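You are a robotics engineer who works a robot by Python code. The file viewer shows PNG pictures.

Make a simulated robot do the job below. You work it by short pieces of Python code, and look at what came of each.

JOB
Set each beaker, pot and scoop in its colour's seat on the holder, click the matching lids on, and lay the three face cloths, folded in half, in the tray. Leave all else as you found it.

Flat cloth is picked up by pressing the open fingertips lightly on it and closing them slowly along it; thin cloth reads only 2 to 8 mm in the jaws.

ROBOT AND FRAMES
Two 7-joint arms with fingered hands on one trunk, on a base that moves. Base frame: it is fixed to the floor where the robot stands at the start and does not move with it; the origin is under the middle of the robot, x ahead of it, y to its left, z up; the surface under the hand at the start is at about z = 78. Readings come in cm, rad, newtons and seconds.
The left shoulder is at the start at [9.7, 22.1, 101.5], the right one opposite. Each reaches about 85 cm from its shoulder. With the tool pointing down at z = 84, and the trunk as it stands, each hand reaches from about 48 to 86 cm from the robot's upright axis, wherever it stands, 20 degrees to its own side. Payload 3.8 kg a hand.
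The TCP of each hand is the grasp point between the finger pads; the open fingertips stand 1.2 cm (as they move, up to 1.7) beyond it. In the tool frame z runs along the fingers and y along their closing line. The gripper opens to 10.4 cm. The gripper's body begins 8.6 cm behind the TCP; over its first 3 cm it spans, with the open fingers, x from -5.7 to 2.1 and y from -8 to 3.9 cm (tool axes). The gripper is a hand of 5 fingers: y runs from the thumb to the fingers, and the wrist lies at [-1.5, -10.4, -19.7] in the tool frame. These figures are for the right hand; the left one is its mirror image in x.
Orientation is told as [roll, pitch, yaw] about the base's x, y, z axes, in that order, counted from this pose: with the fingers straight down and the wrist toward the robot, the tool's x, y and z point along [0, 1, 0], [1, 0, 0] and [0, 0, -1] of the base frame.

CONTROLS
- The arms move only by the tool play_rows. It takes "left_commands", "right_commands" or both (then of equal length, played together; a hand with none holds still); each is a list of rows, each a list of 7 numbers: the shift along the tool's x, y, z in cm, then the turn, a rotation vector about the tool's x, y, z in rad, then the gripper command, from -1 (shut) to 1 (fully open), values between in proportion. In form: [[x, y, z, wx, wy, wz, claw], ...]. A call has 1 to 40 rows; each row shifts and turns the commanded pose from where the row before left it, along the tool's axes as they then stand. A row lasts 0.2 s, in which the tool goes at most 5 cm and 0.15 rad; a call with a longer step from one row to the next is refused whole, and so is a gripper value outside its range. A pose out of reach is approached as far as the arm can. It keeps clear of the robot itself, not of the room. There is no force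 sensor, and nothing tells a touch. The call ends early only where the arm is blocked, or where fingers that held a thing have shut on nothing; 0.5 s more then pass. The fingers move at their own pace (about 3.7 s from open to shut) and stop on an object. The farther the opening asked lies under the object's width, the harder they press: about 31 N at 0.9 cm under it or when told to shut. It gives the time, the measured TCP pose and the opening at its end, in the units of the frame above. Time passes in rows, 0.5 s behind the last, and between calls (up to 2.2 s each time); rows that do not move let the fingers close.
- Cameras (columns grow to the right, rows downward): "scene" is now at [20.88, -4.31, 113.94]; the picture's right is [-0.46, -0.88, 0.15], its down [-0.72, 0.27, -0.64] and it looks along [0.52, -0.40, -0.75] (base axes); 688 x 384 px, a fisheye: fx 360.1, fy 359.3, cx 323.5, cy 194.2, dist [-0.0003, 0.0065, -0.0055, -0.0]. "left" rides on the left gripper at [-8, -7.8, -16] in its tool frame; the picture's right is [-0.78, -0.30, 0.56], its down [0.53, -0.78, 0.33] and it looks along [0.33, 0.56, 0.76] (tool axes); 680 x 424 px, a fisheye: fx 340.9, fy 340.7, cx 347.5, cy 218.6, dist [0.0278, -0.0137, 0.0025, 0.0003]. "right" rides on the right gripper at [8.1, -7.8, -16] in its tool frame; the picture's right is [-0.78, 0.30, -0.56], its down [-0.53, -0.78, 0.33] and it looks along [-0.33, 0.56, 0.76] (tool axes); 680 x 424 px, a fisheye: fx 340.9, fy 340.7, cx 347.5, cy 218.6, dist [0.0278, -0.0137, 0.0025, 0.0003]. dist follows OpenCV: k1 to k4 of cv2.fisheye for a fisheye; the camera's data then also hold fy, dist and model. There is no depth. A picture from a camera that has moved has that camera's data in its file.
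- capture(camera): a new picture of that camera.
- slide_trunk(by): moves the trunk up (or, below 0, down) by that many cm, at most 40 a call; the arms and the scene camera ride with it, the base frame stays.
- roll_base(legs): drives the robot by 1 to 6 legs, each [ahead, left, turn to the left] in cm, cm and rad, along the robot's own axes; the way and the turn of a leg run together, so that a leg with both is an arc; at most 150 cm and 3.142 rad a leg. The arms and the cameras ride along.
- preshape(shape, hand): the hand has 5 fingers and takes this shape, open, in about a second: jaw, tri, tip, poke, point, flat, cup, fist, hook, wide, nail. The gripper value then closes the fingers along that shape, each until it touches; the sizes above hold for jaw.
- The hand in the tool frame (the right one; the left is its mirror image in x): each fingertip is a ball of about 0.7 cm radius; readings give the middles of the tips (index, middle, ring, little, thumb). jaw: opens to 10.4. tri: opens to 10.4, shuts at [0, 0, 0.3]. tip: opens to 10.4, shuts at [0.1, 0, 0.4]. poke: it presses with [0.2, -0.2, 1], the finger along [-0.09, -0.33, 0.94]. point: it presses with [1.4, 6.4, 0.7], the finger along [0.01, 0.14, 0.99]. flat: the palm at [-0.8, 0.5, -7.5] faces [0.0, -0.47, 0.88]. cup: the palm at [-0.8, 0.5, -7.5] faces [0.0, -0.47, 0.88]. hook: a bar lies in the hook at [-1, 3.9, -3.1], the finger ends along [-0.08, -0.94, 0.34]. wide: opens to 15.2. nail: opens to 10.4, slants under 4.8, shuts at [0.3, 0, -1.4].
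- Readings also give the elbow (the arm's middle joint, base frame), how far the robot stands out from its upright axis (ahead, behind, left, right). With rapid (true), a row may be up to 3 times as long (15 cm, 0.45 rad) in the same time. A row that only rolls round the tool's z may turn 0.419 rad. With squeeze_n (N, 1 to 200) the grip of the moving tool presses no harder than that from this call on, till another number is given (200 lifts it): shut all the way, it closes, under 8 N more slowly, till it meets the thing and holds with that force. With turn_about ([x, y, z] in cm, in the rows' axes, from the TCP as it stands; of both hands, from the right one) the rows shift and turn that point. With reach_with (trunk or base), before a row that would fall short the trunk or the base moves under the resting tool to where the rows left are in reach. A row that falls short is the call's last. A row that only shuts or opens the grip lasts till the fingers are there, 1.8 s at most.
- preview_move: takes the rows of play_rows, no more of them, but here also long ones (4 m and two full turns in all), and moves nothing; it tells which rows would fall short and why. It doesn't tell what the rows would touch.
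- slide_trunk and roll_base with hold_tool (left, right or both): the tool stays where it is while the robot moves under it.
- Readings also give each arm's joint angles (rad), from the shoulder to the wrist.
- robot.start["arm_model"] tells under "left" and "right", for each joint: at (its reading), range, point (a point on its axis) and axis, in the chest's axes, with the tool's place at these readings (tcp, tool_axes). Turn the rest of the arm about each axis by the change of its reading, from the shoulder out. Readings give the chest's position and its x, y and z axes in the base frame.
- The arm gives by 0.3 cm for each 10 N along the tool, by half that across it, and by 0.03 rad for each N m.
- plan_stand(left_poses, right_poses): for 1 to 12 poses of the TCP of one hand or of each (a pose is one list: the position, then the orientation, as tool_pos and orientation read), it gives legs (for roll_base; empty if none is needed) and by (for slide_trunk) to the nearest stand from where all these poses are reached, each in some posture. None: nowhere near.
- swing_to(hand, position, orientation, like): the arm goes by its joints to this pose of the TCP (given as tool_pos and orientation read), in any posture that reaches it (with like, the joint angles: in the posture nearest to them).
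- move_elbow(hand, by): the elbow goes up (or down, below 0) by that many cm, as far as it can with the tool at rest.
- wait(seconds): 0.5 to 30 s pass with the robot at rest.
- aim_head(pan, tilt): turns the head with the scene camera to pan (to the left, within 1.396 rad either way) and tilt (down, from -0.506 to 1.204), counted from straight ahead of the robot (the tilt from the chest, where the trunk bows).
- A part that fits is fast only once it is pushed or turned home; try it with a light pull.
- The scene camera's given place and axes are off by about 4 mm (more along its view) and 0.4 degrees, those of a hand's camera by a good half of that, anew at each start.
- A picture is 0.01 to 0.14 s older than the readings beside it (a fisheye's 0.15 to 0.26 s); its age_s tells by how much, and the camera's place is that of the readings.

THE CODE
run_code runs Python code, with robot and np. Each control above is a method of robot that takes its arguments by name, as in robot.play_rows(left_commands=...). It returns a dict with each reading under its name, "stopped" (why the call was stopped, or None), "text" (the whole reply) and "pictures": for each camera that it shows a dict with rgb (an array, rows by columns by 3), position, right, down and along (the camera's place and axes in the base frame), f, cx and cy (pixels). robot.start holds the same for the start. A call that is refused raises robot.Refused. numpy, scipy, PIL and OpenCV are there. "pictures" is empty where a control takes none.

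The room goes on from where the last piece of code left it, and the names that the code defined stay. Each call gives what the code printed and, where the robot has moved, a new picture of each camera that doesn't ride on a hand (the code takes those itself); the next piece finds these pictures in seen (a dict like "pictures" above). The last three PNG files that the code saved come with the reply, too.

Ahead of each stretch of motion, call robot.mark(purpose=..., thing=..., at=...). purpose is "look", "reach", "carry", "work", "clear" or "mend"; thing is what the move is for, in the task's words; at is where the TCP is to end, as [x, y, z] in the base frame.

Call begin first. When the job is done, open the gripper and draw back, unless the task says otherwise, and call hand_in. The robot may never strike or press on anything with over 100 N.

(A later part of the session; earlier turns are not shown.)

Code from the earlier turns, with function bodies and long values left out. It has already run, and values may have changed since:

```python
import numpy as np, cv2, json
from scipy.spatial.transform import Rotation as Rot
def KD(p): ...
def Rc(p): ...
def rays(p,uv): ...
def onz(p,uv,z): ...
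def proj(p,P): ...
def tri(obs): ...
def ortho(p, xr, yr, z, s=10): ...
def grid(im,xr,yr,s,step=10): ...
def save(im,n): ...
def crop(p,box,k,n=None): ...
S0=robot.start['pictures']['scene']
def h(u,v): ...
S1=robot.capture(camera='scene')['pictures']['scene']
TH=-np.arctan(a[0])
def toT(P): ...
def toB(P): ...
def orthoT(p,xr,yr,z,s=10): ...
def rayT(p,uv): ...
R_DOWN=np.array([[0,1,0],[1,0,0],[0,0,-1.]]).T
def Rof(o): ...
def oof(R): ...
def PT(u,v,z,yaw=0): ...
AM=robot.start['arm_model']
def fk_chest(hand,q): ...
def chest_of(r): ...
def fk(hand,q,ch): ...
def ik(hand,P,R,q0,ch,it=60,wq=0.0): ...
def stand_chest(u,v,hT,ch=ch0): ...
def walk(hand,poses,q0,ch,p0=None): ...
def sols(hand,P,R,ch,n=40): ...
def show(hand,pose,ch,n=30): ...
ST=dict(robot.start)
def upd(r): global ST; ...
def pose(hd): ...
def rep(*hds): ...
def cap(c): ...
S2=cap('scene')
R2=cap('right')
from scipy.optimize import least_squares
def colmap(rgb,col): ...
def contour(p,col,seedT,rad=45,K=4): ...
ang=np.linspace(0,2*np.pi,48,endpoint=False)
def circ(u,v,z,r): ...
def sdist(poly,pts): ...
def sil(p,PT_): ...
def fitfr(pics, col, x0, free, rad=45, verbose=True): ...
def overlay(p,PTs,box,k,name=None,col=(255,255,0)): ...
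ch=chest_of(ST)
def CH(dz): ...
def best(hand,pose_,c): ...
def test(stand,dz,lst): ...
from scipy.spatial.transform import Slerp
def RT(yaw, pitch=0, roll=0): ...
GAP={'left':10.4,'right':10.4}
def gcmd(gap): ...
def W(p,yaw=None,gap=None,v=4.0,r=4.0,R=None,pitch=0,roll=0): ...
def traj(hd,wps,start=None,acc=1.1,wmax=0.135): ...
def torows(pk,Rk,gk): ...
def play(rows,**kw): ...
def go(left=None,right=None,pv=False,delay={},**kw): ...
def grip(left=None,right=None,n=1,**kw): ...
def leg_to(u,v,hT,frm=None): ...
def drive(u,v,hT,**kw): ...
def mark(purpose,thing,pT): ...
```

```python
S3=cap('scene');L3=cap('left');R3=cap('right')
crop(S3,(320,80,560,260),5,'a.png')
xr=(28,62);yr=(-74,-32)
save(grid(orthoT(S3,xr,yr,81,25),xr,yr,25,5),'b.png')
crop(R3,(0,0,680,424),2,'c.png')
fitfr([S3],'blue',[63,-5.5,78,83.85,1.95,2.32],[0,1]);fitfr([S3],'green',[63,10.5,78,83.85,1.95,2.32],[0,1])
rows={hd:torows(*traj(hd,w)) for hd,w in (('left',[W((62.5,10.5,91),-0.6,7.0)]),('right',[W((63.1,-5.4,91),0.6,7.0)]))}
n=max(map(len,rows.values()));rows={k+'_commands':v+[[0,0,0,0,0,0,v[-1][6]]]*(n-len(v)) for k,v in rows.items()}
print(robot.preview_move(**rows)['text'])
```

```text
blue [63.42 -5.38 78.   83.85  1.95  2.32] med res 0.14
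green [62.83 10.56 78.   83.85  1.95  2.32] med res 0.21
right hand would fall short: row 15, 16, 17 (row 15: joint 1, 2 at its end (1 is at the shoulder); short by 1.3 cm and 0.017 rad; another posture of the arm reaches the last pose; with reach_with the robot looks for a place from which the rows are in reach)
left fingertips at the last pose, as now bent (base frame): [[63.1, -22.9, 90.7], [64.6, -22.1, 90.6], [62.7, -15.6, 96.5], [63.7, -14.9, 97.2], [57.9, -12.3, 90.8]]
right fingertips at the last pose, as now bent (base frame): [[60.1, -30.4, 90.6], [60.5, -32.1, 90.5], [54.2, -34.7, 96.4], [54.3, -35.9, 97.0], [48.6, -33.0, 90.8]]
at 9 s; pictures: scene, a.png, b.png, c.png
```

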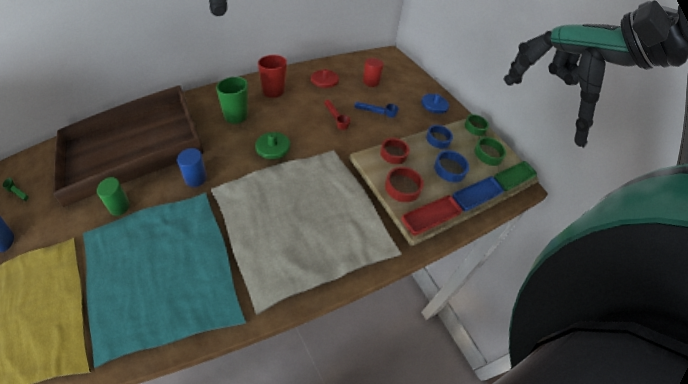

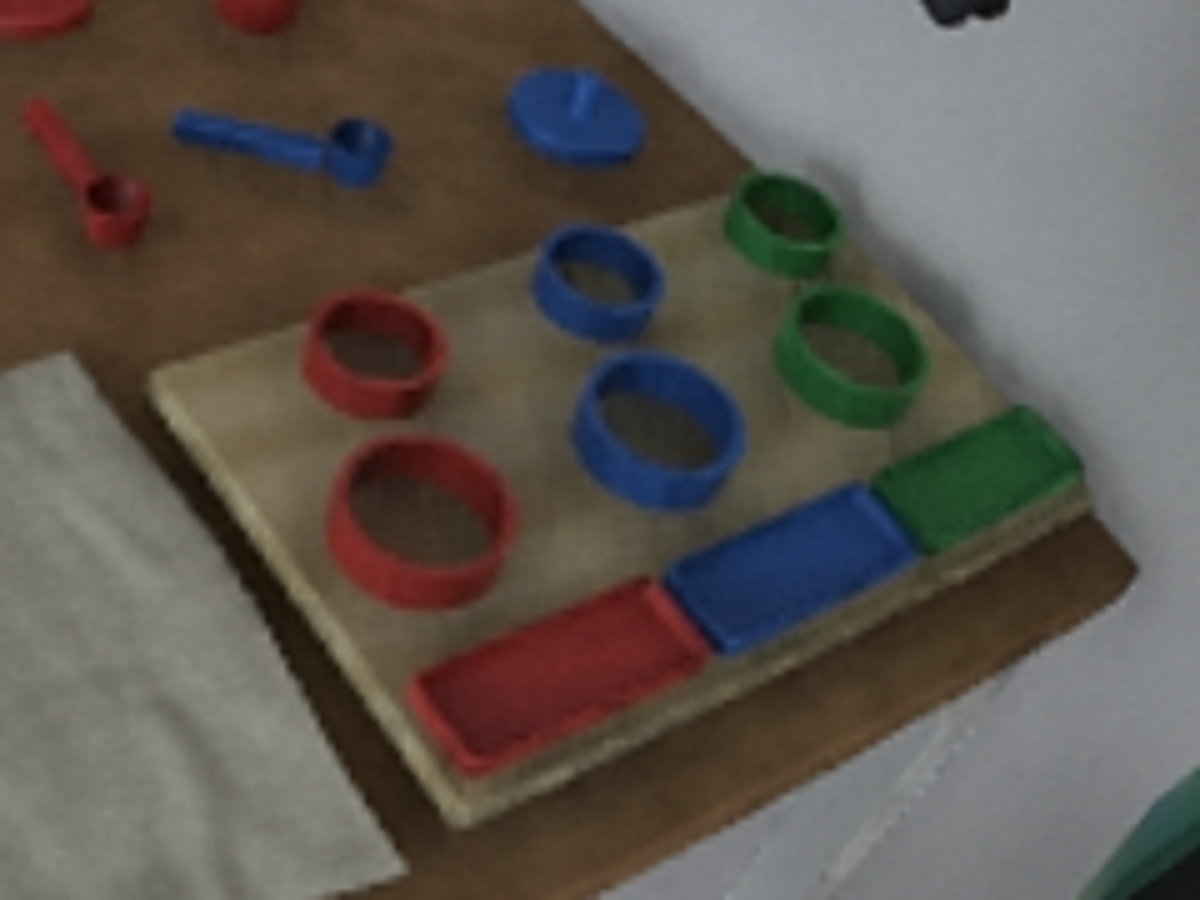

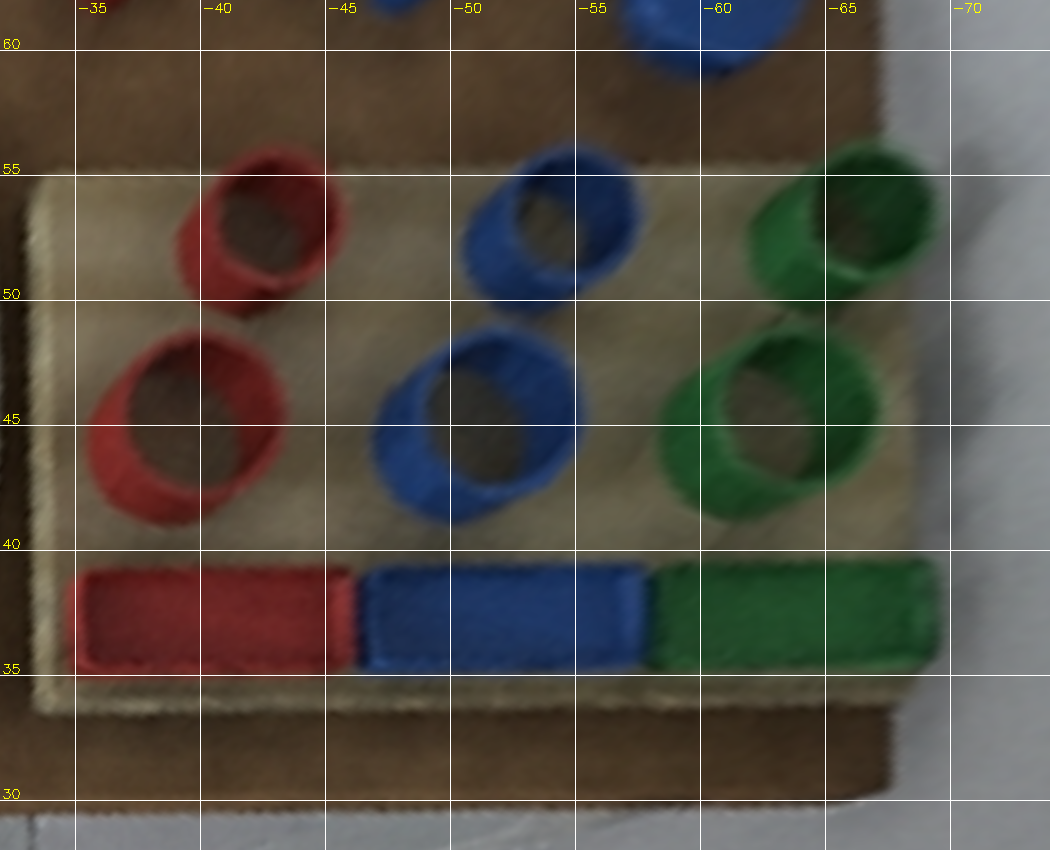

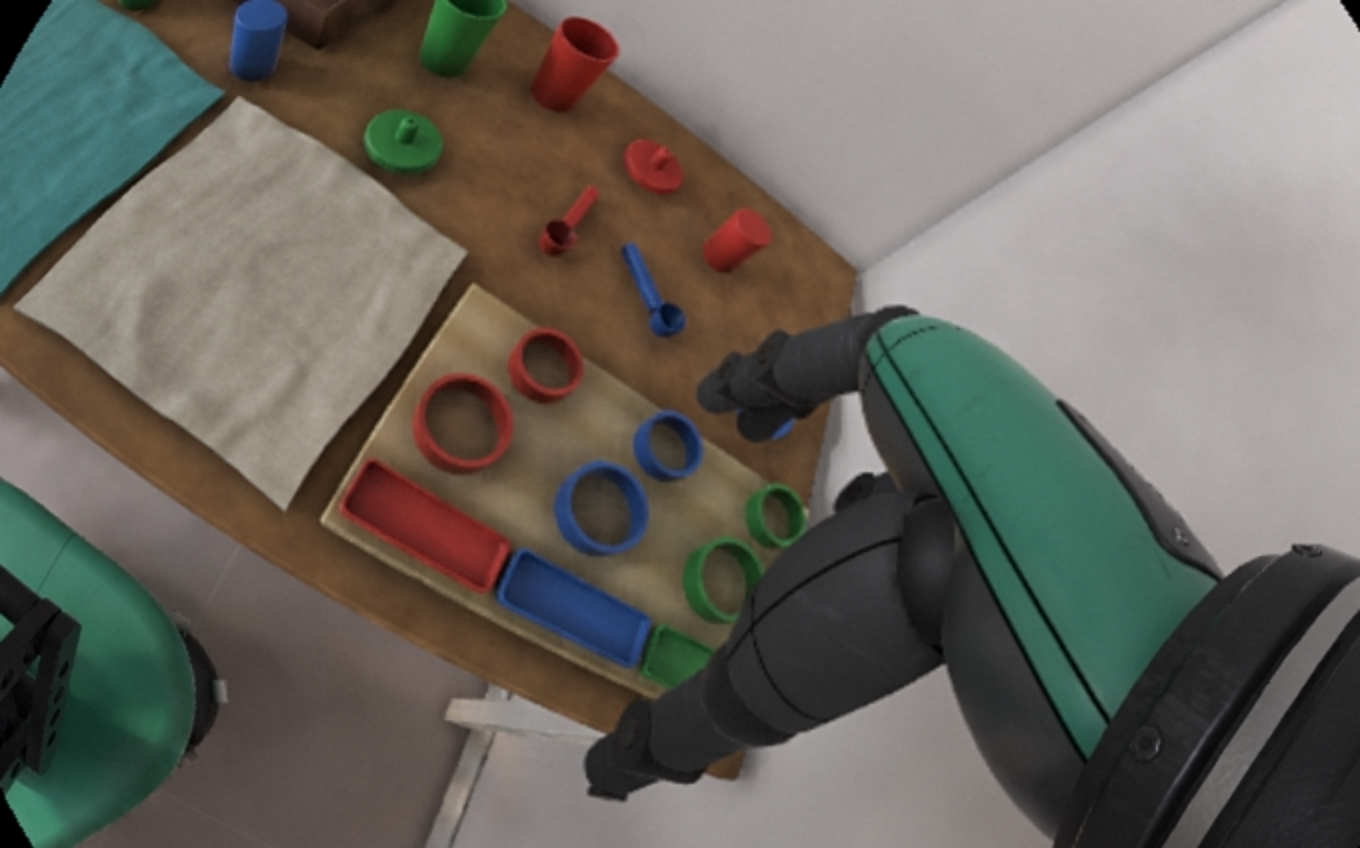

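```python
mark('reach','green pot',(62.5,10.5,90.5))
go(left=[W((62.5,10.5,90.5),-0.6,7.0)])
rep('left')
L4=cap('left');crop(L4,(0,0,680,424),2,'a.png')
def chest_now(): return chest_of(ST)
def simswing(hd,pT,yaw,like,pitch=0):
    q1,e,_=ik(hd,toB(pT),RT(yaw,pitch),like,chest_now());q0=np.array(ST[hd+'_joint angles']);print(q1,e)
    for s in np.linspace(0,1,9):
        p,R,pts,_=fk(hd,q0+(q1-q0)*s,chest_now());print('  tcp',toT(p),'wrist',toT(pts[5]),'elbow',toT(pts[3]),'z axis',toT(R[:,2]))
    return q1
q1=simswing('right',(63.1,-5.4,90.5),0.6,[1.0,0.45,-0.9,1.5,0.7,-1.1,0.5])
fitfr([L4],'green',[62.5,10.5,78,83.85,1.95,2.32],[0,1],rad=70);fitfr([L4],'green',[62.5,10.5,78,83.85,1.95,2.32],[0,1,3,4,5],rad=70)
```

```text
t 12.0 base T [ 2.64 -3.31] 0.007 chest z 116.87 out [66.0, 36.0, 48.0, 52.0]
left T [62.5  10.55 90.47] rpy -0.005 0.000 -0.595 gap 7.26 elbow [ 28.69  37.82 108.61] q [ 1.29  0.79 -1.21  1.59  1.19 -1.    0.17]
[ 1.13  0.41 -0.95  1.49  0.85 -1.22  0.24] 7.53887107417112e-08
  tcp [ 31.62 -45.45 107.92] wrist [ 21.14 -46.83 127.63] elbow [  5.23 -48.67  98.87] z axis [ 0.   -0.01 -1.  ]
  tcp [ 37.36 -43.22 105.65] wrist [ 26.64 -48.31 124.61] elbow [  8.48 -47.41  97.16] z axis [ 0.02  0.15 -0.99]
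  tcp [ 43.18 -39.5  103.45] wrist [ 32.81 -47.6  121.54] elbow [ 12.05 -45.94  96.04] z axis [ 0.01  0.27 -0.96]
  tcp [ 48.65 -34.33 101.43] wrist [ 39.09 -44.6  118.84] elbow [ 15.8  -44.28  95.57] z axis [-0.02  0.35 -0.94]
  tcp [ 53.34 -28.    99.55] wrist [ 44.82 -39.54 116.71] elbow [ 19.56 -42.46  95.79] z axis [-0.06  0.38 -0.93]
  tcp [ 56.95 -21.12  97.66] wrist [ 49.44 -32.98 115.08] elbow [ 23.18 -40.52  96.7 ] z axis [-0.09  0.35 -0.93]
  tcp [ 59.49 -14.49  95.55] wrist [ 52.64 -25.69 113.66] elbow [ 26.54 -38.53  98.24] z axis [-0.1   0.27 -0.96]
  tcp [61.33 -9.   93.11] wrist [ 54.47 -18.59 112.12] elbow [ 29.51 -36.55 100.34] z axis [-0.07  0.16 -0.99]
  tcp [63.1 -5.4 90.5] wrist [ 55.33 -12.54 110.22] elbow [ 32.02 -34.62 102.92] z axis [ 0. -0. -1.]
green [62.5  10.01 78.   83.85  1.95  2.32] med res 0.59
green [62.57  9.98 78.   83.85  2.09  2.26] med res 0.16
at 12 s; pictures: scene, a.png
```

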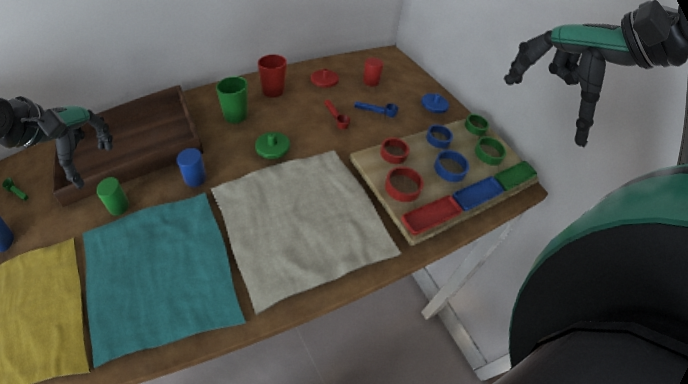

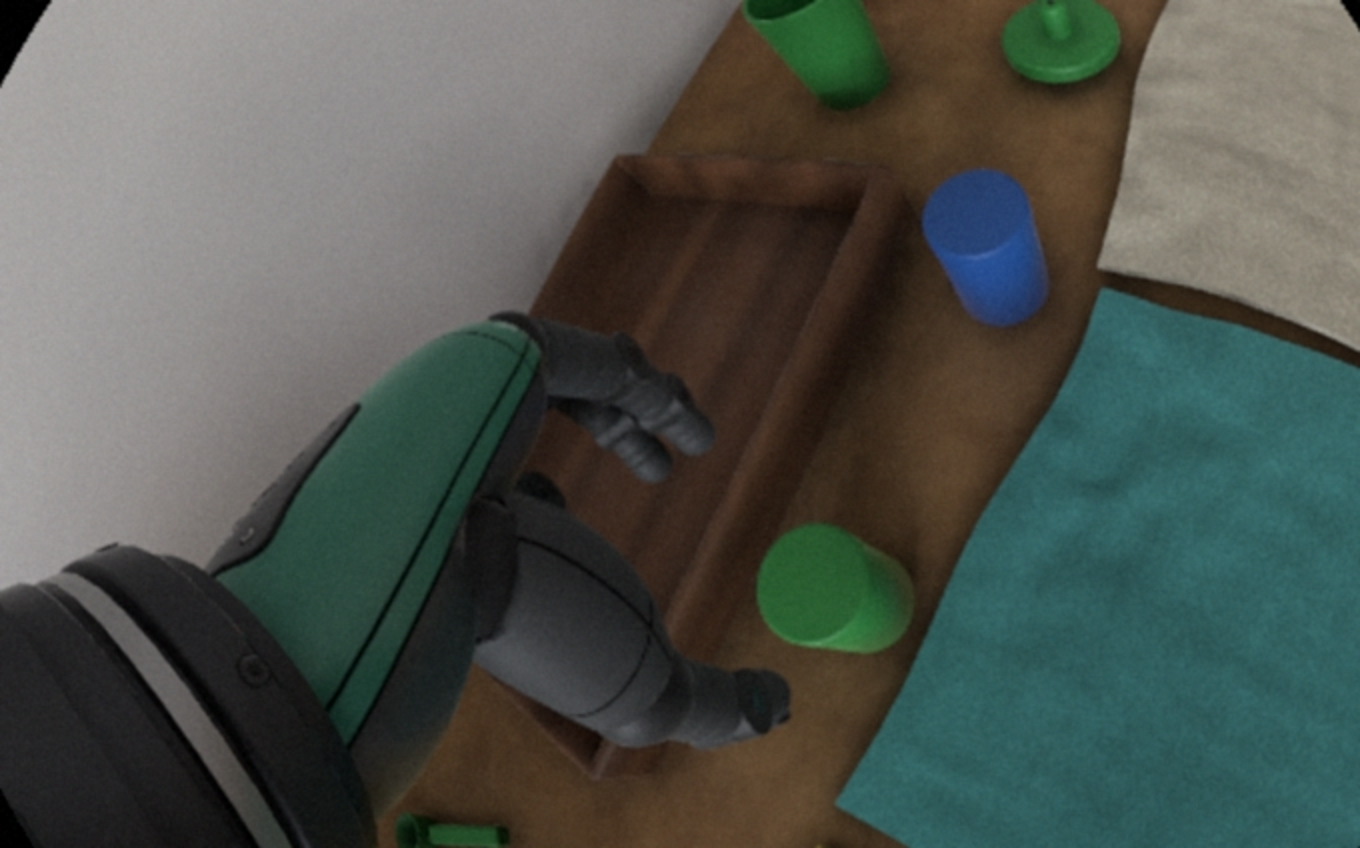

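```python
def swing(hd,pT,yaw,like,pitch=0):
    return upd(robot.swing_to(hand=hd,position=[float(a) for a in toB(pT)],orientation=[float(a) for a in oof(RT(yaw,pitch))],like=[float(a) for a in like]))
mark('reach','blue pot',(63.1,-5.4,90.5))
swing('right',(63.1,-5.4,90.5),0.6,q1);rep()
R4=cap('right');crop(R4,(0,0,680,424),2,'a.png')
bp=fitfr([R4],'blue',[63.1,-5.4,78,83.85,1.95,2.32],[0,1],rad=70);fitfr([R4],'blue',[63.1,-5.4,78,83.85,1.95,2.32],[0,1,3,4,5],rad=70)
print(ST['left_fingertips'],ST['right_fingertips'])
def tips(hd):
    p,R=pose(hd);return toT(p+np.array(ST[hd+'_fingertips'])@R.T)
def tipballs(hd,p):
    out=[]
    for c in tips(hd):
        d=c-toT(np.array(p['position']));d/=np.linalg.norm(d);a=np.cross(d,[0,0,1.]);a/=np.linalg.norm(a);b=np.cross(d,a)
        out.append(c+0.7*(np.cos(ang[::2])[:,None]*a+np.sin(ang[::2])[:,None]*b))
    return out
overlay(R4,tipballs('right',R4),(230,150,430,424),4,'b.png')
overlay(L4,tipballs('left',L4),(270,150,470,424),4,'c.png');
```

```text
t 15.7 base T [ 2.64 -3.31] 0.007 chest z 116.93 out [68.0, 36.0, 48.0, 40.0]
left T [62.48 10.52 90.5 ] rpy -0.003 0.000 -0.595 gap 7.26 elbow [ 28.69  37.82 108.61] q [ 1.29  0.79 -1.21  1.59  1.19 -1.    0.18]
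right T [63.1  -5.34 90.45] rpy 0.002 0.002 0.599 gap 10.2 elbow [ 31.84 -34.28 102.6 ] q [ 1.11  0.4  -0.93  1.49  0.84 -1.23  0.23]
blue [63.16 -4.66 78.   83.85  1.95  2.32] med res 0.76
blue [63.17 -4.68 78.   83.76  2.23  2.36] med res 0.26
[[-0.83, 4.15, 0.41], [0.83, 4.19, 0.37], [2.47, -0.7, -5.47], [3.62, -0.78, -6.2], [-0.02, -4.32, 0.32]] [[0.88, 5.78, 0.28], [-0.86, 5.84, 0.33], [-2.5, -0.78, -5.48], [-3.76, -0.79, -6.14], [-0.01, -5.98, 0.22]]
at 16 s; pictures: scene, a.png, b.png, c.png
```

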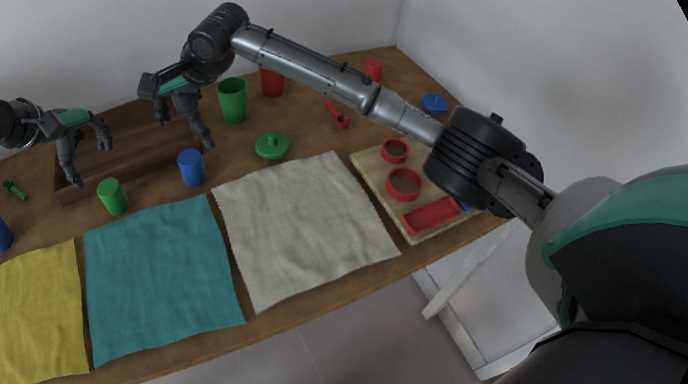

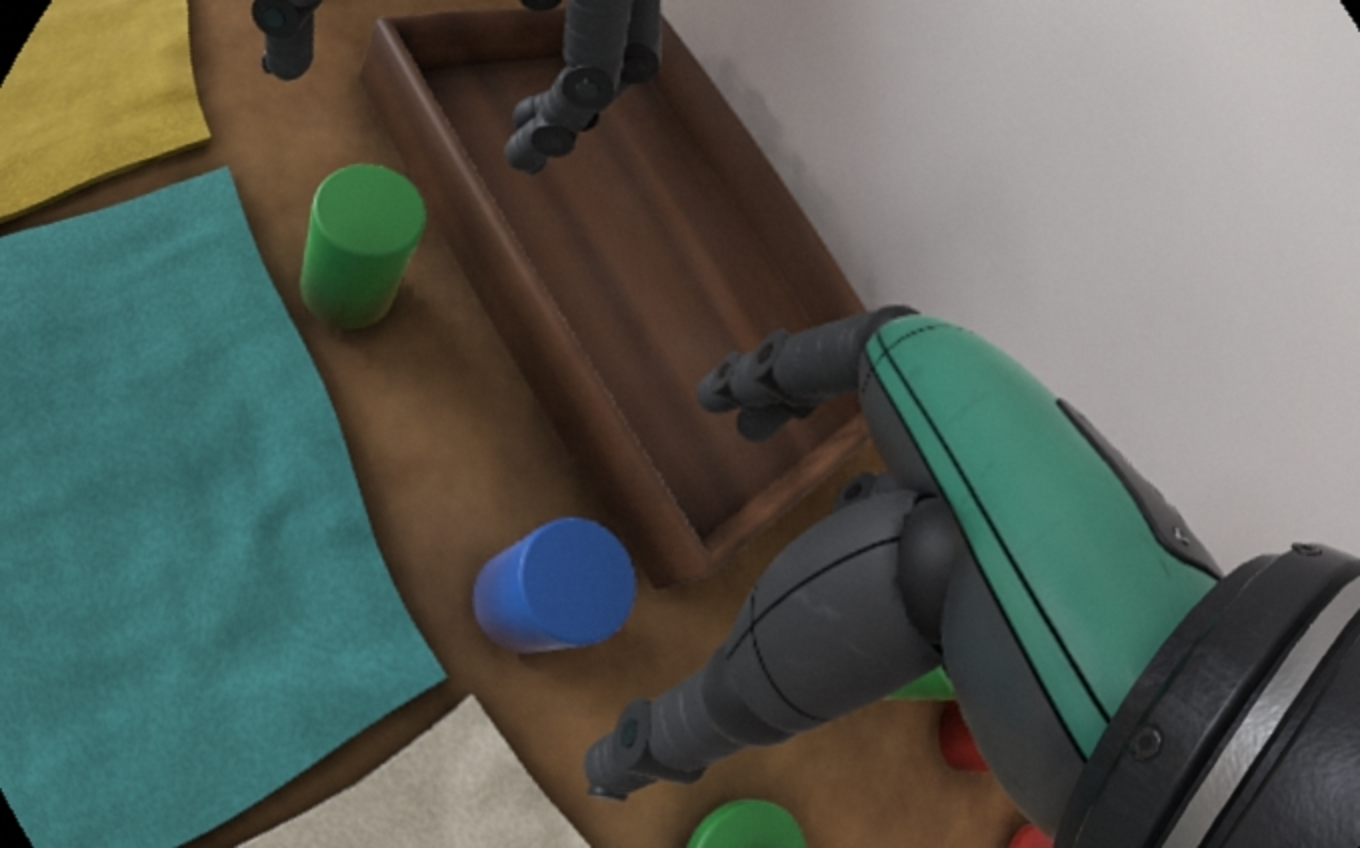

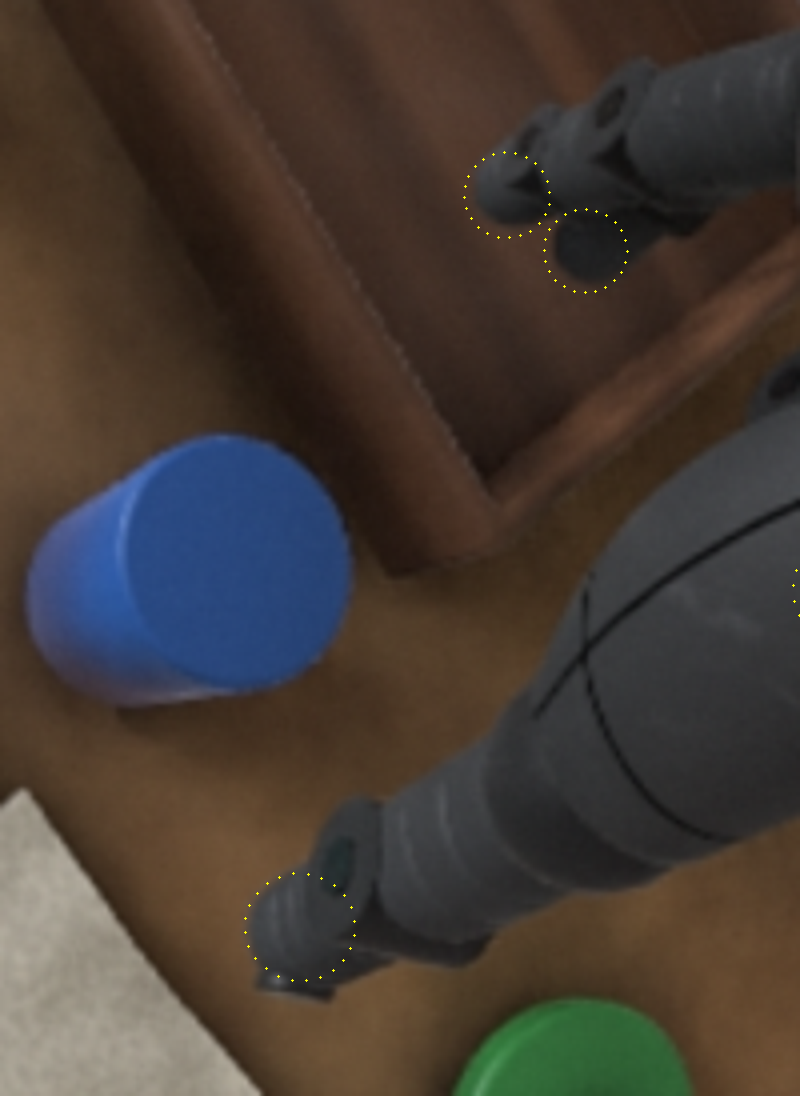

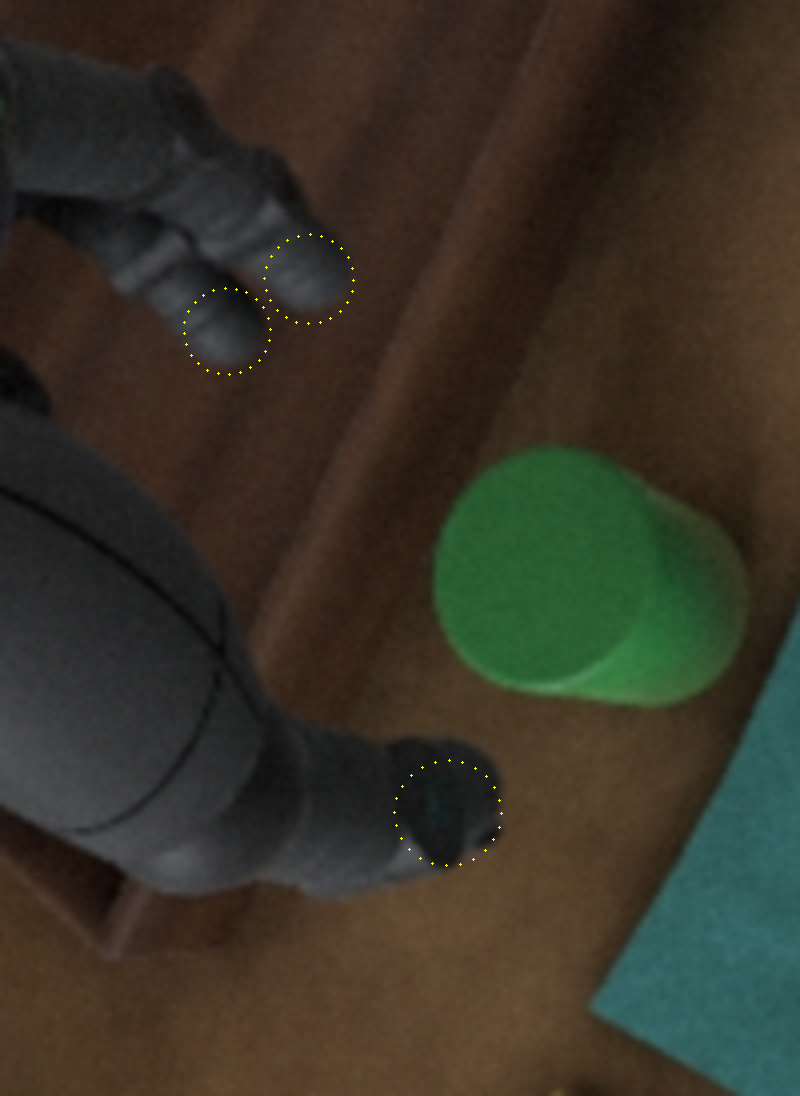

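```python
rep()
print('tray rim (right cam)',toT(onz(R4,[h(693,560),h(600,420),h(500,245),h(380,22)],82.3)))
print('tray foot (right cam)',toT(onz(R4,[h(658,587),h(360,75)],78)))
print('tray rim (left cam)',toT(onz(L4,[h(885,175),h(750,470),h(597,775)],82.3)))
def fitring(pics,col,x0,free,rad=45):
    x0=np.array(x0,float);C=[contour(p,col,[x0[0]-x0[4]*0.9,x0[1],x0[3]],rad) for p in pics]
    def res(y):
        x=x0.copy();x[free]=y;P=np.vstack([circ(x[0],x[1],x[2],x[4]),circ(x[0],x[1],x[3],x[4])])
        return np.concatenate([sdist(sil(p,P),c) for p,c in zip(pics,C)])
    s=least_squares(res,x0[free],loss='soft_l1',f_scale=1.0,diff_step=1e-4);s=least_squares(res,s.x,loss='cauchy',f_scale=0.5,diff_step=1e-4)
    x=x0.copy();x[free]=s.x;print(col,x,'med res %.2f'%np.median(np.abs(s.fun)));return x
RG={}
for nm,col,x0 in [('rp','red',[53.5,-43,79.3,81.2,2.8]),('bp','blue',[53.5,-54.6,79.3,81.2,2.8]),('gp','green',[53.5,-66.2,79.3,81.2,2.8]),('rb','red',[45.5,-40,79.3,81.2,3.5]),('bb','blue',[45.5,-51.6,79.3,81.2,3.5]),('gb','green',[45.5,-63.3,79.3,81.2,3.5])]:
    print(nm);RG[nm]=fitring([S3,R3],col,x0,[0,1,2,3,4],rad=35)
    for p in (S3,R3): fitring([p],col,x0,[0,1,3,4],rad=35)
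crop(R3,(150,130,420,360),5,'a.png');
```

```text
t 15.7 base T [ 2.64 -3.31] 0.007 chest z 116.93 out [68.0, 36.0, 48.0, 40.0]
left T [62.48 10.52 90.5 ] rpy -0.003 0.000 -0.595 gap 7.26 elbow [ 28.69  37.82 108.61] q [ 1.29  0.79 -1.21  1.59  1.19 -1.    0.18]
right T [63.1  -5.34 90.45] rpy 0.002 0.002 0.599 gap 10.2 elbow [ 31.84 -34.28 102.6 ] q [ 1.11  0.4  -0.93  1.49  0.84 -1.23  0.23]
tray rim (right cam) [[69.13 -6.59 82.3 ]
 [68.31  0.6  82.3 ]
 [67.83  9.74 82.3 ]
 [67.03 25.08 82.3 ]]
tray foot (right cam) [[69.55 -7.39 78.  ]
 [67.   25.39 78.  ]]
tray rim (left cam) [[69.48 -8.42 82.3 ]
 [68.45  7.23 82.3 ]
 [67.57 22.65 82.3 ]]
rp
red [ 53.17 -42.78  79.51  81.28   2.54] med res 0.36
red [ 53.19 -42.86  79.3   81.19   2.39] med res 0.30
red [ 53.28 -42.8   79.3   81.2    2.55] med res 0.13
bp
blue [ 53.51 -54.72  79.34  81.15   2.67] med res 0.30
blue [ 53.3  -54.75  79.3   81.11   2.62] med res 0.11
blue [ 53.58 -54.71  79.3   81.18   2.64] med res 0.14
gp
green [ 54.07 -66.94  79.02  80.64   2.72] med res 0.42
green [ 53.37 -66.52  79.3   81.09   2.6 ] med res 0.12
green [ 53.91 -66.7   79.3   81.     2.65] med res 0.20
rb
red [ 45.15 -39.72  79.45  81.73   3.13] med res 0.37
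red [ 45.16 -39.69  79.3   80.17   3.03] med res 0.23
red [ 45.37 -39.81  79.3   80.99   3.28] med res 0.26
bb
blue [ 45.49 -51.76  79.19  81.25   3.31] med res 0.26
blue [ 45.33 -51.65  79.3   81.38   3.28] med res 0.11
blue [ 45.51 -51.71  79.3   81.35   3.32] med res 0.19
gb
green [ 45.78 -63.67  78.94  81.25   3.11] med res 0.73
green [ 45.49 -63.46  79.3   81.35   3.26] med res 0.09
green [ 45.69 -63.42  79.3   79.6    3.1 ] med res 0.73
at 16 s; pictures: a.png
```

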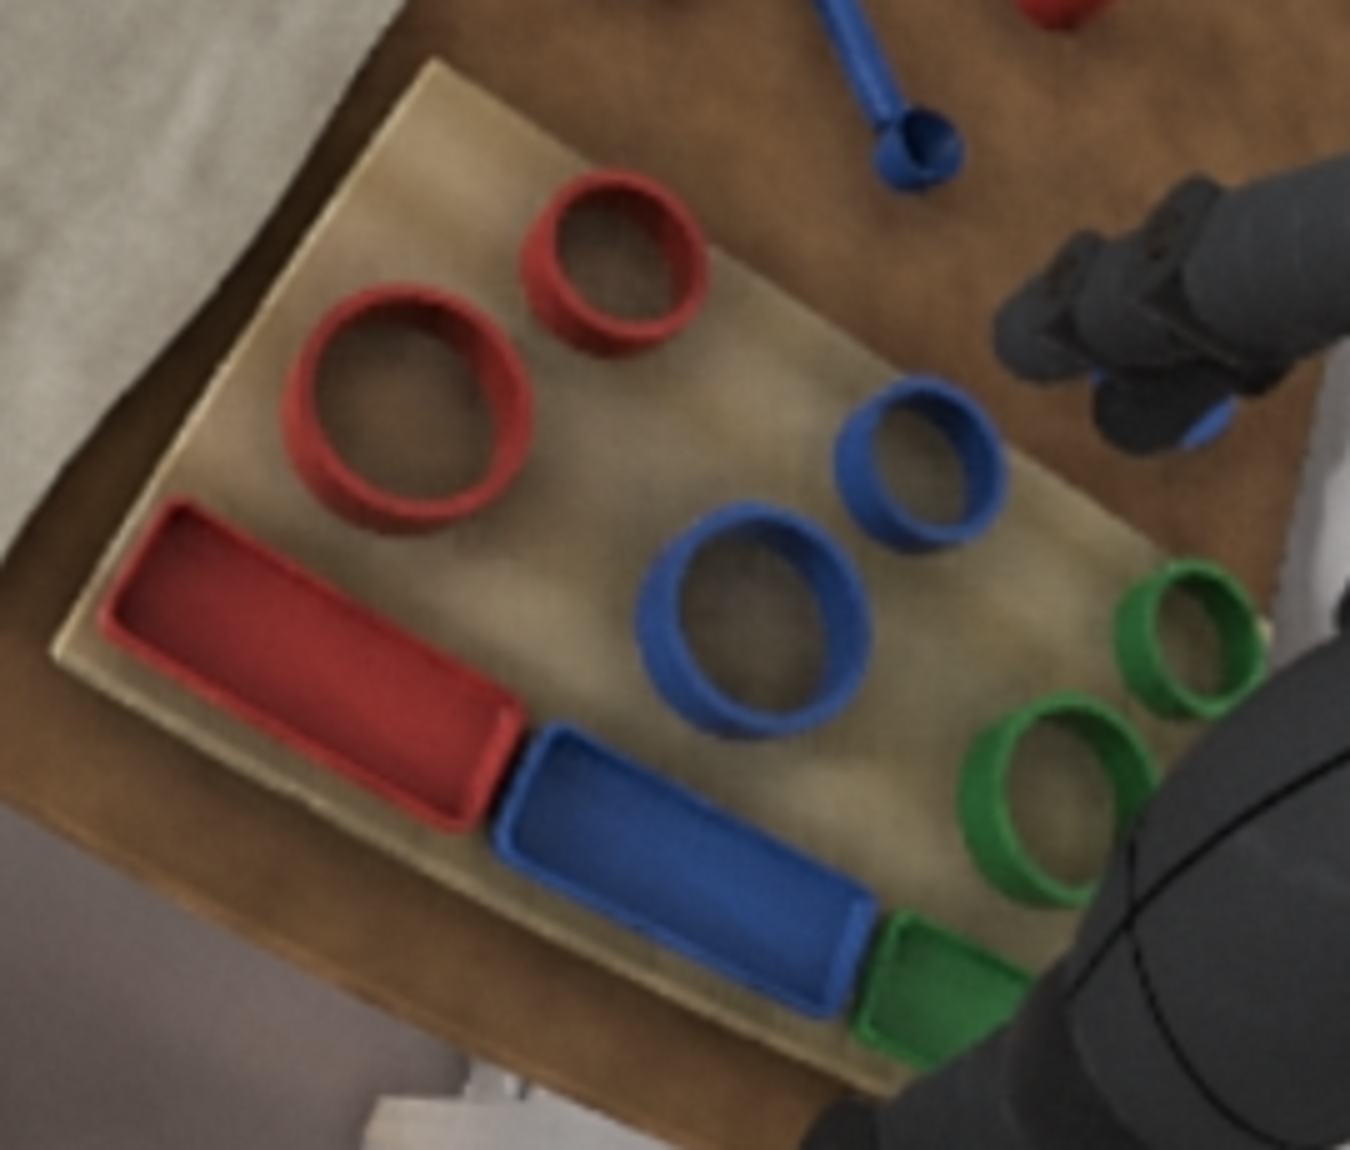

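```python
def vline(obs):
    A=[];b=[]
    for p,uv in obs:
        o,d=rayT(p,uv);n=np.array([-d[1],d[0]]);n/=np.linalg.norm(n);A.append(n);b.append(n@o[:2])
    x=np.linalg.lstsq(np.array(A),np.array(b),rcond=None)[0];return x,np.array(A)@x-b
print('corner',vline([(R3,h(862,273)),(R3,h(1100,122)),(S3,(397.5,40)),(S3,(406,2)),(S1,h(605,130)),(S0,h(1152,148)),(S2,h(1107,190)),(S2,h(1190,0))]))
print('table right edge',toT(onz(R3,[h(855,272),h(830,420),h(738,778)],78)))
mark('reach','green and blue pots',(62.55,10.0,82.6))
go(left=[W((62.55,10.0,87),gap=6.8,v=1.0,r=1),W((62.55,10.0,82.6),v=1.5)],right=[W((63.15,-4.7,87),gap=6.8,v=1.0,r=1),W((63.15,-4.7,82.6),v=1.5)])
rep()
grip(left=0,right=0,squeeze_n=10);rep()
print(ST['left_fingertips'],ST['right_fingertips'])
L5=cap('left');R5=cap('right')
save(np.hstack([crop(L5,(220,150,480,424),3),crop(R5,(220,150,480,424),3)]),'a.png')
```

```text
corner (array([ 93.98, -71.27]), array([-0.3 ,  0.13,  0.35,  0.68, -0.24, -0.1 ,  0.17, -0.69]))
table right edge [[ 94.09 -70.31  78.  ]
 [ 69.73 -71.64  78.  ]
 [ 31.94 -72.16  78.  ]]
t 17.8 base T [ 2.64 -3.31] 0.007 chest z 116.93 out [67.0, 36.0, 47.0, 39.0]
left T [62.54  9.98 82.61] rpy -0.005 -0.002 -0.593 gap 7.1 elbow [ 28.3   36.51 105.6 ] q [ 1.17  0.74 -1.25  1.51  1.1  -0.86  0.16]
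right T [63.13 -4.76 82.75] rpy 0.003 -0.005 0.597 gap 6.9 elbow [ 30.44 -33.43  99.81] q [ 1.    0.37 -0.97  1.39  0.76 -1.07  0.21]
t 20.1 base T [ 2.64 -3.31] 0.007 chest z 116.98 out [66.0, 36.0, 47.0, 39.0]
left T [62.55  9.97 82.56] rpy -0.005 0.000 -0.602 gap 3.46 elbow [ 28.47  36.57 106.01] q [ 1.19  0.74 -1.28  1.5   1.12 -0.85  0.15]
right T [63.17 -4.77 82.61] rpy 0.004 0.000 0.597 gap 3.66 elbow [ 30.45 -33.31  99.91] q [ 1.    0.36 -0.97  1.39  0.76 -1.07  0.21]
[[-0.91, 2.2, 0.41], [0.98, 2.06, 0.4], [2.41, -0.69, -6.03], [3.66, -0.7, -6.68], [-0.08, -3.03, 0.28]] [[0.92, 2.48, 0.39], [-0.86, 2.32, 0.46], [-2.39, -0.62, -6.29], [-3.62, -0.8, -6.77], [0.03, -2.82, 0.31]]
at 20 s; pictures: scene, a.png
```

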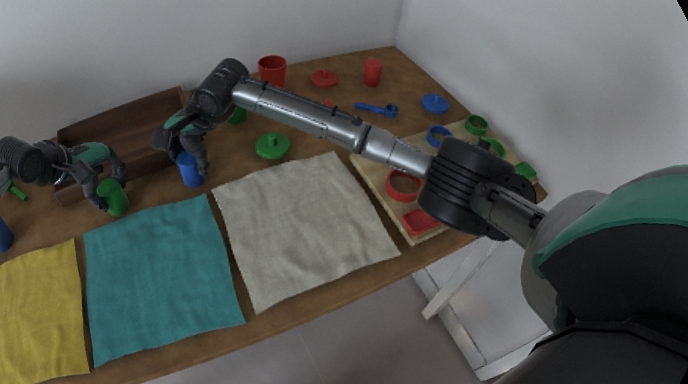

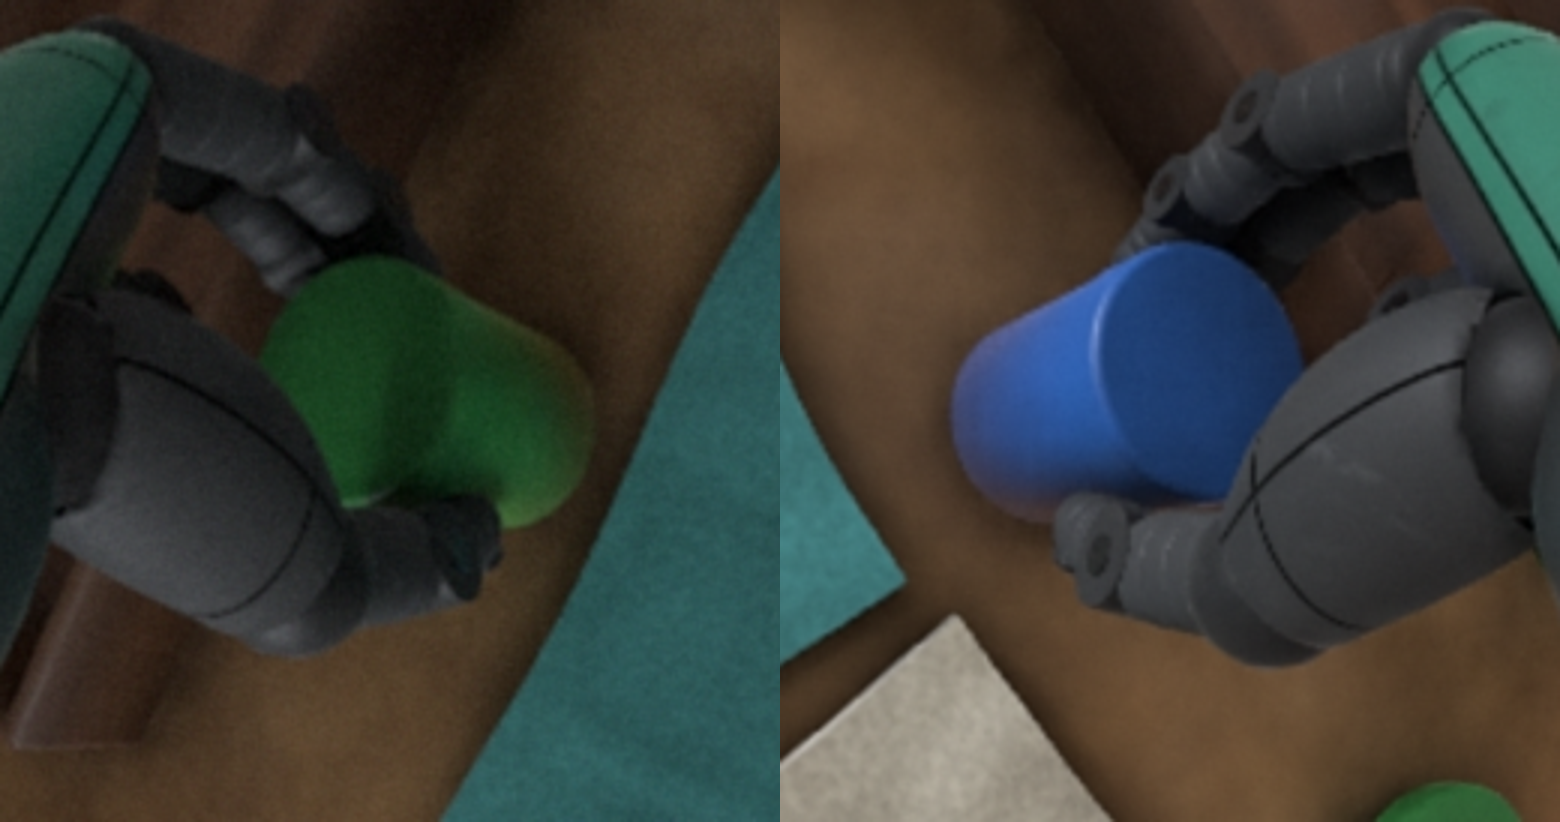

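```python
S5=cap('scene')
pL,RL=pose('left')
def toolpts(hd,pts):
    p,R=pose(hd);return toT(p+np.array(pts,float)@R.T)
line=lambda a,b,n=25:np.linspace(a,b,n)
marks=[toolpts('left',line([-0.9,y,1],[-0.9,y,-12])) for y in (3,4,5,6)]
overlay(R5,marks,(60,0,400,260),4,'a.png')
overlay(S5,marks,(0,110,170,240),7,'b.png')
overlay(L5,marks,(180,120,460,400),4,'c.png')
print(toT(onz(S3,[(397,47),(430,76),(470,114),(540,182),(548,194)],78)))
print(toT(onz(S2,[h(1105,194),h(1140,255),h(1205,360)],78)))
```

```text
[[ 92.47 -70.81  78.  ]
 [ 75.92 -70.66  78.  ]
 [ 58.85 -70.5   78.  ]
 [ 34.56 -72.04  78.  ]
 [ 31.18 -71.37  78.  ]]
[[ 93.69 -71.26  78.  ]
 [ 79.48 -70.23  78.  ]
 [ 60.15 -71.37  78.  ]]
at 20 s; pictures: a.png, b.png, c.png
```

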